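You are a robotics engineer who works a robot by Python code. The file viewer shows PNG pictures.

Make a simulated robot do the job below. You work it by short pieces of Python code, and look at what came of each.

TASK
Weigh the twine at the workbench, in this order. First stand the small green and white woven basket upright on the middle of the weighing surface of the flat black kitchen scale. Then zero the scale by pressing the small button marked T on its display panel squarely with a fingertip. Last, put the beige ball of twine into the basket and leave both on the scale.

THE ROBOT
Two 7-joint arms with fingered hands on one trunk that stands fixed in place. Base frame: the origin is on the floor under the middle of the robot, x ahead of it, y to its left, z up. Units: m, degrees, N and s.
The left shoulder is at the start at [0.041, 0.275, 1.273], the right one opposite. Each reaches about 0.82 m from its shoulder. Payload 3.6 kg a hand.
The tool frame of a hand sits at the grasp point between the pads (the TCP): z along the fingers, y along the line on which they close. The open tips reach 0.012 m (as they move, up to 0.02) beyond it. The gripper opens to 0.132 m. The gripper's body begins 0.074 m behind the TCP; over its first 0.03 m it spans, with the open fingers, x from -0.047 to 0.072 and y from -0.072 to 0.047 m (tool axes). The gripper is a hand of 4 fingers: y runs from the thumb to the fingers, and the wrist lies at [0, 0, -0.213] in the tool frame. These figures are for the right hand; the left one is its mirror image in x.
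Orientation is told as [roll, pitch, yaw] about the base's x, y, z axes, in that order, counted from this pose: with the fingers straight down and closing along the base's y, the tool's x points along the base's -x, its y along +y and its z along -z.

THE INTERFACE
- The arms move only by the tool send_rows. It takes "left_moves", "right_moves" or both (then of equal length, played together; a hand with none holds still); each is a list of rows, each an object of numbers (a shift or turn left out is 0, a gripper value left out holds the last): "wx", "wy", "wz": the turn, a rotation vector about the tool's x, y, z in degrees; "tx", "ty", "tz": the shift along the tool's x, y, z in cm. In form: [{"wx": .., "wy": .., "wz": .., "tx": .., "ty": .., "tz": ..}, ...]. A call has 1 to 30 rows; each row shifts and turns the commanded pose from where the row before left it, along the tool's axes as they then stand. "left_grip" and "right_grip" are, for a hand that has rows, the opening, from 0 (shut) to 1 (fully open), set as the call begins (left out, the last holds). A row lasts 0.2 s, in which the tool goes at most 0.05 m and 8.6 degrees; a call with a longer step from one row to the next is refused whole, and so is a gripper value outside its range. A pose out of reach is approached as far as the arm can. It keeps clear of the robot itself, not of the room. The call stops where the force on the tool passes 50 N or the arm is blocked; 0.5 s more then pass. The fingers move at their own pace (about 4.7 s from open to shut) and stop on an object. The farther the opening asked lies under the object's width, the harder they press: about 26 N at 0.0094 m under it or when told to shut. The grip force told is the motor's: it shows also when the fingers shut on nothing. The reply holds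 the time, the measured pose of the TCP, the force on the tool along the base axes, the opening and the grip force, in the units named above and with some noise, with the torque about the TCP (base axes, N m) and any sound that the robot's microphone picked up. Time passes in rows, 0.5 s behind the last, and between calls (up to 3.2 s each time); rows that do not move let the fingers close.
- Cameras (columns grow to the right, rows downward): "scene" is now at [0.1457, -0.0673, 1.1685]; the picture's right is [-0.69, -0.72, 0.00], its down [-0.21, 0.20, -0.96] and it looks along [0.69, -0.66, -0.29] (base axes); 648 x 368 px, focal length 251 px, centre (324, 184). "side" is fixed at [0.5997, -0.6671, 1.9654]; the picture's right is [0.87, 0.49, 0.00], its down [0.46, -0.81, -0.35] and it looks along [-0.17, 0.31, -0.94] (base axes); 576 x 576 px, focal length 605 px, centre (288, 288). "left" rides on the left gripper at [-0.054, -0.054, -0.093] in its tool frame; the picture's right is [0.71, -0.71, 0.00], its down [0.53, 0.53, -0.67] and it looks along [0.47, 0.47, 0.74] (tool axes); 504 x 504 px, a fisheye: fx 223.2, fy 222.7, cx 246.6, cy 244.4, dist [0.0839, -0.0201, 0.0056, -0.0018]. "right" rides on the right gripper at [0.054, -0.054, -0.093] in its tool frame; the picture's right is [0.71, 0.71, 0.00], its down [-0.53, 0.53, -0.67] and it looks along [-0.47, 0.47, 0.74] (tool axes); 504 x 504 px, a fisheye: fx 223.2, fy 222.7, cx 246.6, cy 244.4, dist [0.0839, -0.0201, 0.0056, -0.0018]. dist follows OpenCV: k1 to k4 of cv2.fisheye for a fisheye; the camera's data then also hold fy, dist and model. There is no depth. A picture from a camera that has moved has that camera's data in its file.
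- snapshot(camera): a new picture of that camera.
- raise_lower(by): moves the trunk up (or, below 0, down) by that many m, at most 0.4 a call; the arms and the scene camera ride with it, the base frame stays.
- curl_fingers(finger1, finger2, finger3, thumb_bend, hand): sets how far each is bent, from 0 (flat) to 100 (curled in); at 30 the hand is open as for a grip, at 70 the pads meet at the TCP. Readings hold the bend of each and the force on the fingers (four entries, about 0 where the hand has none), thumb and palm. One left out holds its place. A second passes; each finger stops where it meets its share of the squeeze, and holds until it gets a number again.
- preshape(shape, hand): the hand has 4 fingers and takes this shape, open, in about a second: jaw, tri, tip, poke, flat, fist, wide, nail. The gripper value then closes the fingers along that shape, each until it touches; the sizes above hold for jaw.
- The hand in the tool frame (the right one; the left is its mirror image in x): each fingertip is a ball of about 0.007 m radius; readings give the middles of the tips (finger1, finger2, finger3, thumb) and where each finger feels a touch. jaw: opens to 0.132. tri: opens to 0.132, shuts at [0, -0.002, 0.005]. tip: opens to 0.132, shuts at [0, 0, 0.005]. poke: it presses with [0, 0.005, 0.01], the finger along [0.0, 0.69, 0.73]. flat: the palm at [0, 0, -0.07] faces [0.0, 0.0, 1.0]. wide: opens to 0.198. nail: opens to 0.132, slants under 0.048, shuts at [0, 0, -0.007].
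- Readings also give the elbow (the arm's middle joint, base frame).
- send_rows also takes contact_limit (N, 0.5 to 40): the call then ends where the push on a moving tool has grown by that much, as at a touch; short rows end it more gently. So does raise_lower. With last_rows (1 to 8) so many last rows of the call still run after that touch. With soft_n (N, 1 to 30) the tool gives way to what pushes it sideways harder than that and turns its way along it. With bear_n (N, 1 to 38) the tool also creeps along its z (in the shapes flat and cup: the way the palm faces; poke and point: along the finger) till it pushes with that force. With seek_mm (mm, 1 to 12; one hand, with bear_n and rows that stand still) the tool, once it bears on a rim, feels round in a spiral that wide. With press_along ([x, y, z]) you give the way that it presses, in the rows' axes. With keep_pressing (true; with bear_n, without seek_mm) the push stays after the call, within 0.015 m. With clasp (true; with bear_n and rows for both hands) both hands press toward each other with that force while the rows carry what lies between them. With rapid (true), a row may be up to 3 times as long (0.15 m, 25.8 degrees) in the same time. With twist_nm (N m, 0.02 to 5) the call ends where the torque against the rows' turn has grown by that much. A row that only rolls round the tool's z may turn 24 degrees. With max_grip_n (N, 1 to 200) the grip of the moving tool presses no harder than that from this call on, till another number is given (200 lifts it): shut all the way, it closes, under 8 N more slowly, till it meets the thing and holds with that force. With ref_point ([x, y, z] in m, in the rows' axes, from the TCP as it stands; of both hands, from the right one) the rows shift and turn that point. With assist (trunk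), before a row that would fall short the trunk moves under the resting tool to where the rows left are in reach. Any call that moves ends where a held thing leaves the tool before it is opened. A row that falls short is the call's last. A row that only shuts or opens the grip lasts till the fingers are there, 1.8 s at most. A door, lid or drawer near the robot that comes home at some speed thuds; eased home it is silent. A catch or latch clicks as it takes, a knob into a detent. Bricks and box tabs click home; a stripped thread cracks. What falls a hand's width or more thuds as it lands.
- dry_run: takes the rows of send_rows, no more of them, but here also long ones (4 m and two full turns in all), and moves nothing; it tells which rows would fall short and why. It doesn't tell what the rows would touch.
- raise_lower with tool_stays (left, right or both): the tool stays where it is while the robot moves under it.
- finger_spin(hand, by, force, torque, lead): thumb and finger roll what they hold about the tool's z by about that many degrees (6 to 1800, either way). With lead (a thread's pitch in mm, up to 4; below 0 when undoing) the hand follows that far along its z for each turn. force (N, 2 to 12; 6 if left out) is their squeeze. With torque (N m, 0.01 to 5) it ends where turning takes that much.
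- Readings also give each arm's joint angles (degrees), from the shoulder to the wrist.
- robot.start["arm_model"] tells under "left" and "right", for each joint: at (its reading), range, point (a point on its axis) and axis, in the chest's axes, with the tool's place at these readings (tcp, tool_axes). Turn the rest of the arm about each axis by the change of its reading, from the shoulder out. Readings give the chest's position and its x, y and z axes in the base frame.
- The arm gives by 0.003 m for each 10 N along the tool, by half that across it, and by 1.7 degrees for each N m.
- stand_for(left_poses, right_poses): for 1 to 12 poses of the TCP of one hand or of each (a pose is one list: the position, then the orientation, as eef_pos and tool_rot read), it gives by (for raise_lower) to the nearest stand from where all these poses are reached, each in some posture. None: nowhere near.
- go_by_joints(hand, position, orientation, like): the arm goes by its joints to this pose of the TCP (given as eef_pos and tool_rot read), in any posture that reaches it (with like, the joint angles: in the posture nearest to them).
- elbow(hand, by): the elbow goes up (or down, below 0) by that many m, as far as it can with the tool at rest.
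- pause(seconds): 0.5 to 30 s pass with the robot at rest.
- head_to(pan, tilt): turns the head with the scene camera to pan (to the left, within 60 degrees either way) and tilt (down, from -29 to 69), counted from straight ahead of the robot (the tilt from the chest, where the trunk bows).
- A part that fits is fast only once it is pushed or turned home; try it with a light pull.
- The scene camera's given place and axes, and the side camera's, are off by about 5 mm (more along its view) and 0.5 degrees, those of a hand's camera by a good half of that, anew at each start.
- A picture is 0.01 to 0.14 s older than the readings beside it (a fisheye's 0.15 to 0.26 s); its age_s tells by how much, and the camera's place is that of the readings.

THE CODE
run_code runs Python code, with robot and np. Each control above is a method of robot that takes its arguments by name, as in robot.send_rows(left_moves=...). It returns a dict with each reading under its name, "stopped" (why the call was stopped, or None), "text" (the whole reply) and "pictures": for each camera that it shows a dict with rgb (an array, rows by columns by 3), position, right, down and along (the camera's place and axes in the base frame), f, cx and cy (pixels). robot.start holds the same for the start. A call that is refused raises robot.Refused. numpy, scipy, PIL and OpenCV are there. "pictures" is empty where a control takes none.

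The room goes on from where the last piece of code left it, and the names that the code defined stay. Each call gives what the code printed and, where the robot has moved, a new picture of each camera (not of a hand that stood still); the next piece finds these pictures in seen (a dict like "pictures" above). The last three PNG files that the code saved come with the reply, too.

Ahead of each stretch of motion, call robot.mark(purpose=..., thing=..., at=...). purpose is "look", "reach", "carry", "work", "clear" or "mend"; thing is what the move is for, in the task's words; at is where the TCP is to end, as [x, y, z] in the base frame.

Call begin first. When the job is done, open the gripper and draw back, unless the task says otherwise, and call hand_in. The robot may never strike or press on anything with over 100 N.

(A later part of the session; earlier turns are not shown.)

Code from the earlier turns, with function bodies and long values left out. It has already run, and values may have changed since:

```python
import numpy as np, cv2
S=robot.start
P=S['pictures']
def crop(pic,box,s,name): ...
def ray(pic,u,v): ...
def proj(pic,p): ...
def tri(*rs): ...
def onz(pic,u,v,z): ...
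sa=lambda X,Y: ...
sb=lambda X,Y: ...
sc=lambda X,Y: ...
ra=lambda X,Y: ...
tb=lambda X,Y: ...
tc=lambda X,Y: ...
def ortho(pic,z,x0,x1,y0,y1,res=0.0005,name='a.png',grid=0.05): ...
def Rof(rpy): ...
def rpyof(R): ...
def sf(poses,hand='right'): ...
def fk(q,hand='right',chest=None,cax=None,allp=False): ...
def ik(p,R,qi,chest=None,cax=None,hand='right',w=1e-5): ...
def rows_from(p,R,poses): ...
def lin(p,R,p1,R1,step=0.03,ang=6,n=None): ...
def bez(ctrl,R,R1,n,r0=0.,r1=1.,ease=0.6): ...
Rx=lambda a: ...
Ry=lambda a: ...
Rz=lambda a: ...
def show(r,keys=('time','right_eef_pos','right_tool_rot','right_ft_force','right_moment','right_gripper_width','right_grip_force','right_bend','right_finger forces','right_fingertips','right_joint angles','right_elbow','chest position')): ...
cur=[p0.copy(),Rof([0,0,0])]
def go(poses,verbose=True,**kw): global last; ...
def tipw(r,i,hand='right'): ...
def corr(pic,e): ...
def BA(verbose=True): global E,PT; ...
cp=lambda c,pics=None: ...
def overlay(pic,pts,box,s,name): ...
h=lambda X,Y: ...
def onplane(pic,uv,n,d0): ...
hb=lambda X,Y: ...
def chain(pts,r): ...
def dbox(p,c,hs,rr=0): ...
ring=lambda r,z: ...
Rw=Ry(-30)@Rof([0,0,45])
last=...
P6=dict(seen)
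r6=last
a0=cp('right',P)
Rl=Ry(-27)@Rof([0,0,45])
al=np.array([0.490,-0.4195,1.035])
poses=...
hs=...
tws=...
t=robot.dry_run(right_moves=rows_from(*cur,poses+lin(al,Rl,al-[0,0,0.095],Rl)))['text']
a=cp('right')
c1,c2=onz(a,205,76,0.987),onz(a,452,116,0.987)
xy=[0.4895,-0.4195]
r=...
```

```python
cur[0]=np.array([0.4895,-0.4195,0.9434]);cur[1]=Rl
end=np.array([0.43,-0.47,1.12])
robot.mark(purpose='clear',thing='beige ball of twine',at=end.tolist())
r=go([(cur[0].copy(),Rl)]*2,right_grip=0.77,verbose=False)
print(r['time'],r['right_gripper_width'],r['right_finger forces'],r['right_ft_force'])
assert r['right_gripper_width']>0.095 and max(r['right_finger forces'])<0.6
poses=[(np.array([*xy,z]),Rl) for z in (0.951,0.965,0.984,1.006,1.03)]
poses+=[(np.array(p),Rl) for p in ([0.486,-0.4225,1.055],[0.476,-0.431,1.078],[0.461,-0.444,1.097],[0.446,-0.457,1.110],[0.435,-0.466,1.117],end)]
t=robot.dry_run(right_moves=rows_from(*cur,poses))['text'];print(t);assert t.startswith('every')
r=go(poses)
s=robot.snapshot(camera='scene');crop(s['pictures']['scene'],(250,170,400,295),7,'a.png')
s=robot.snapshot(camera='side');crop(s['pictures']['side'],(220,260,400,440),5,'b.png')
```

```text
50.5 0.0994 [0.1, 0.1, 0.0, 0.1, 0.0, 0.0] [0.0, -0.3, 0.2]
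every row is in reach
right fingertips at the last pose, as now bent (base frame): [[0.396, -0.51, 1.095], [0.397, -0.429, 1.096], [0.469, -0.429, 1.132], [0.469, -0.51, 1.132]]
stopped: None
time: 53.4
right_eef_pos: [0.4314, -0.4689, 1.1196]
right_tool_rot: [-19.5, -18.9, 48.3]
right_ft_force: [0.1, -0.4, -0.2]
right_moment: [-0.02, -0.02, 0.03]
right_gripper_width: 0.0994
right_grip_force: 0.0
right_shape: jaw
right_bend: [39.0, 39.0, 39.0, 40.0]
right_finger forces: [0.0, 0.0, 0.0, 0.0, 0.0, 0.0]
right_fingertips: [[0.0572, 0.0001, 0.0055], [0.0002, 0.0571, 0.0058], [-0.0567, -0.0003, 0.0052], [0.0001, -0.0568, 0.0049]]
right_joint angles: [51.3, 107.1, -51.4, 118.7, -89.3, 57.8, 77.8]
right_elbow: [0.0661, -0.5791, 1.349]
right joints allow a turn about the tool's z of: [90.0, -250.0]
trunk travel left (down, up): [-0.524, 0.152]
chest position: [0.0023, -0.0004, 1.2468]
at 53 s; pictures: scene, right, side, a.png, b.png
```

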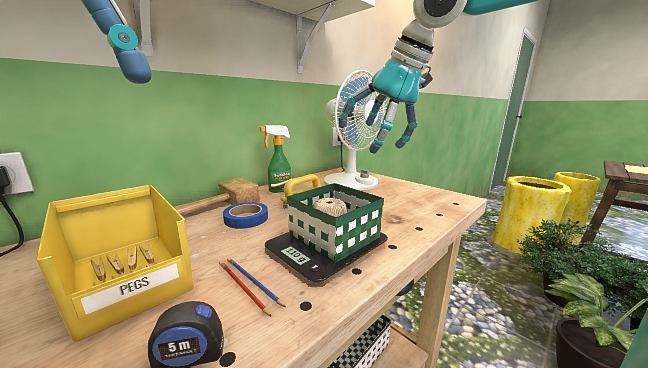

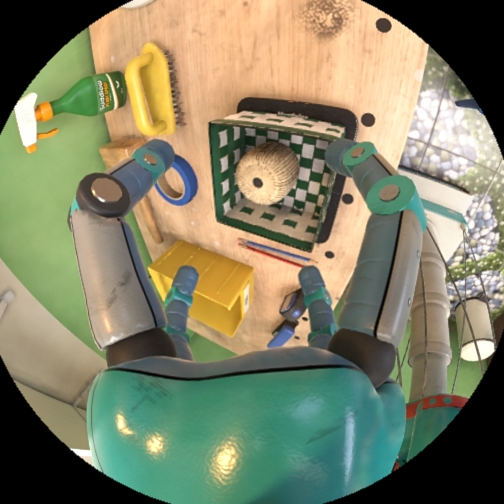

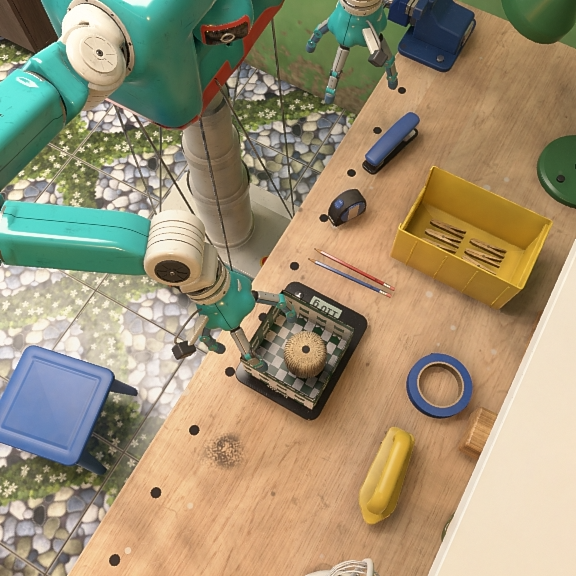

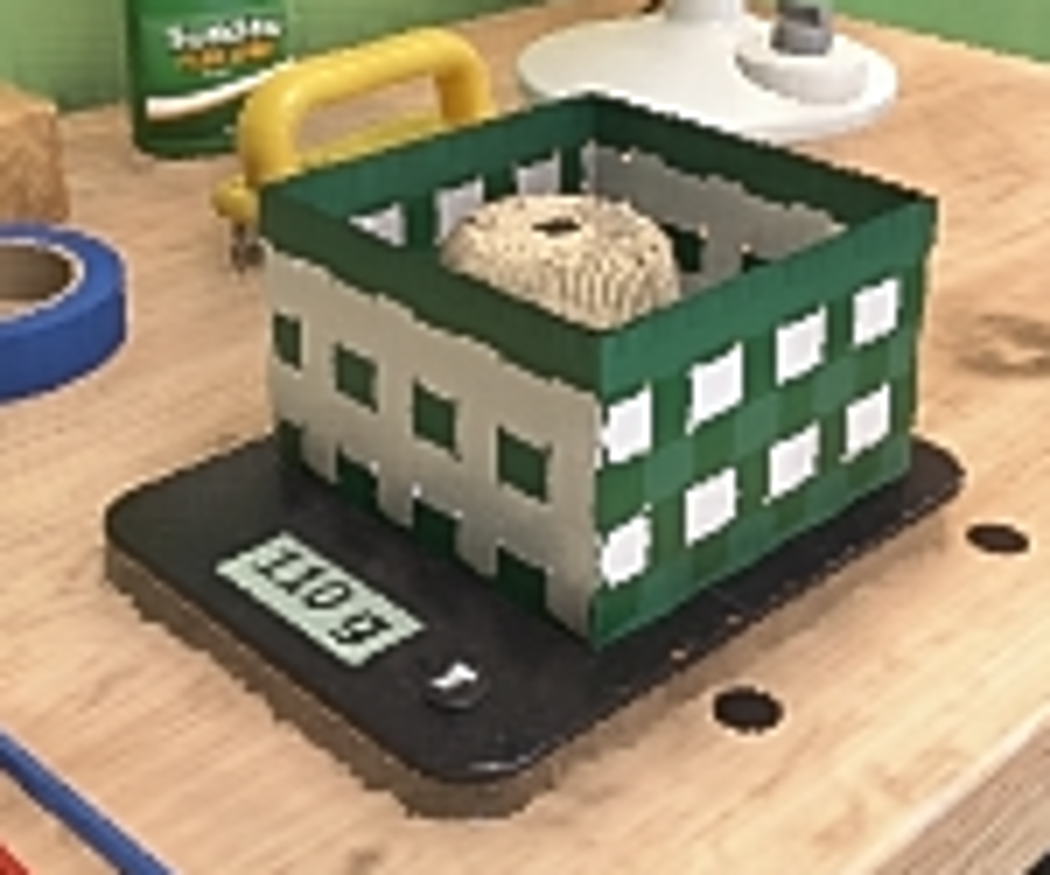

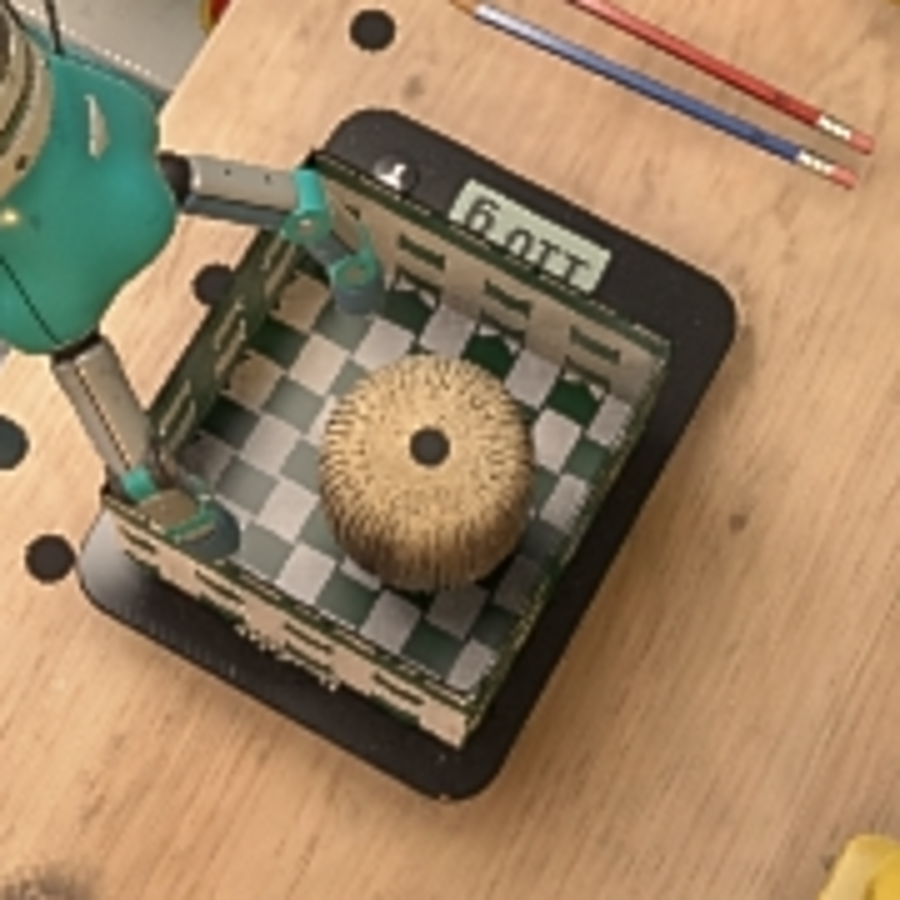

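Request:
hand_in()

```text
Handed in.
```

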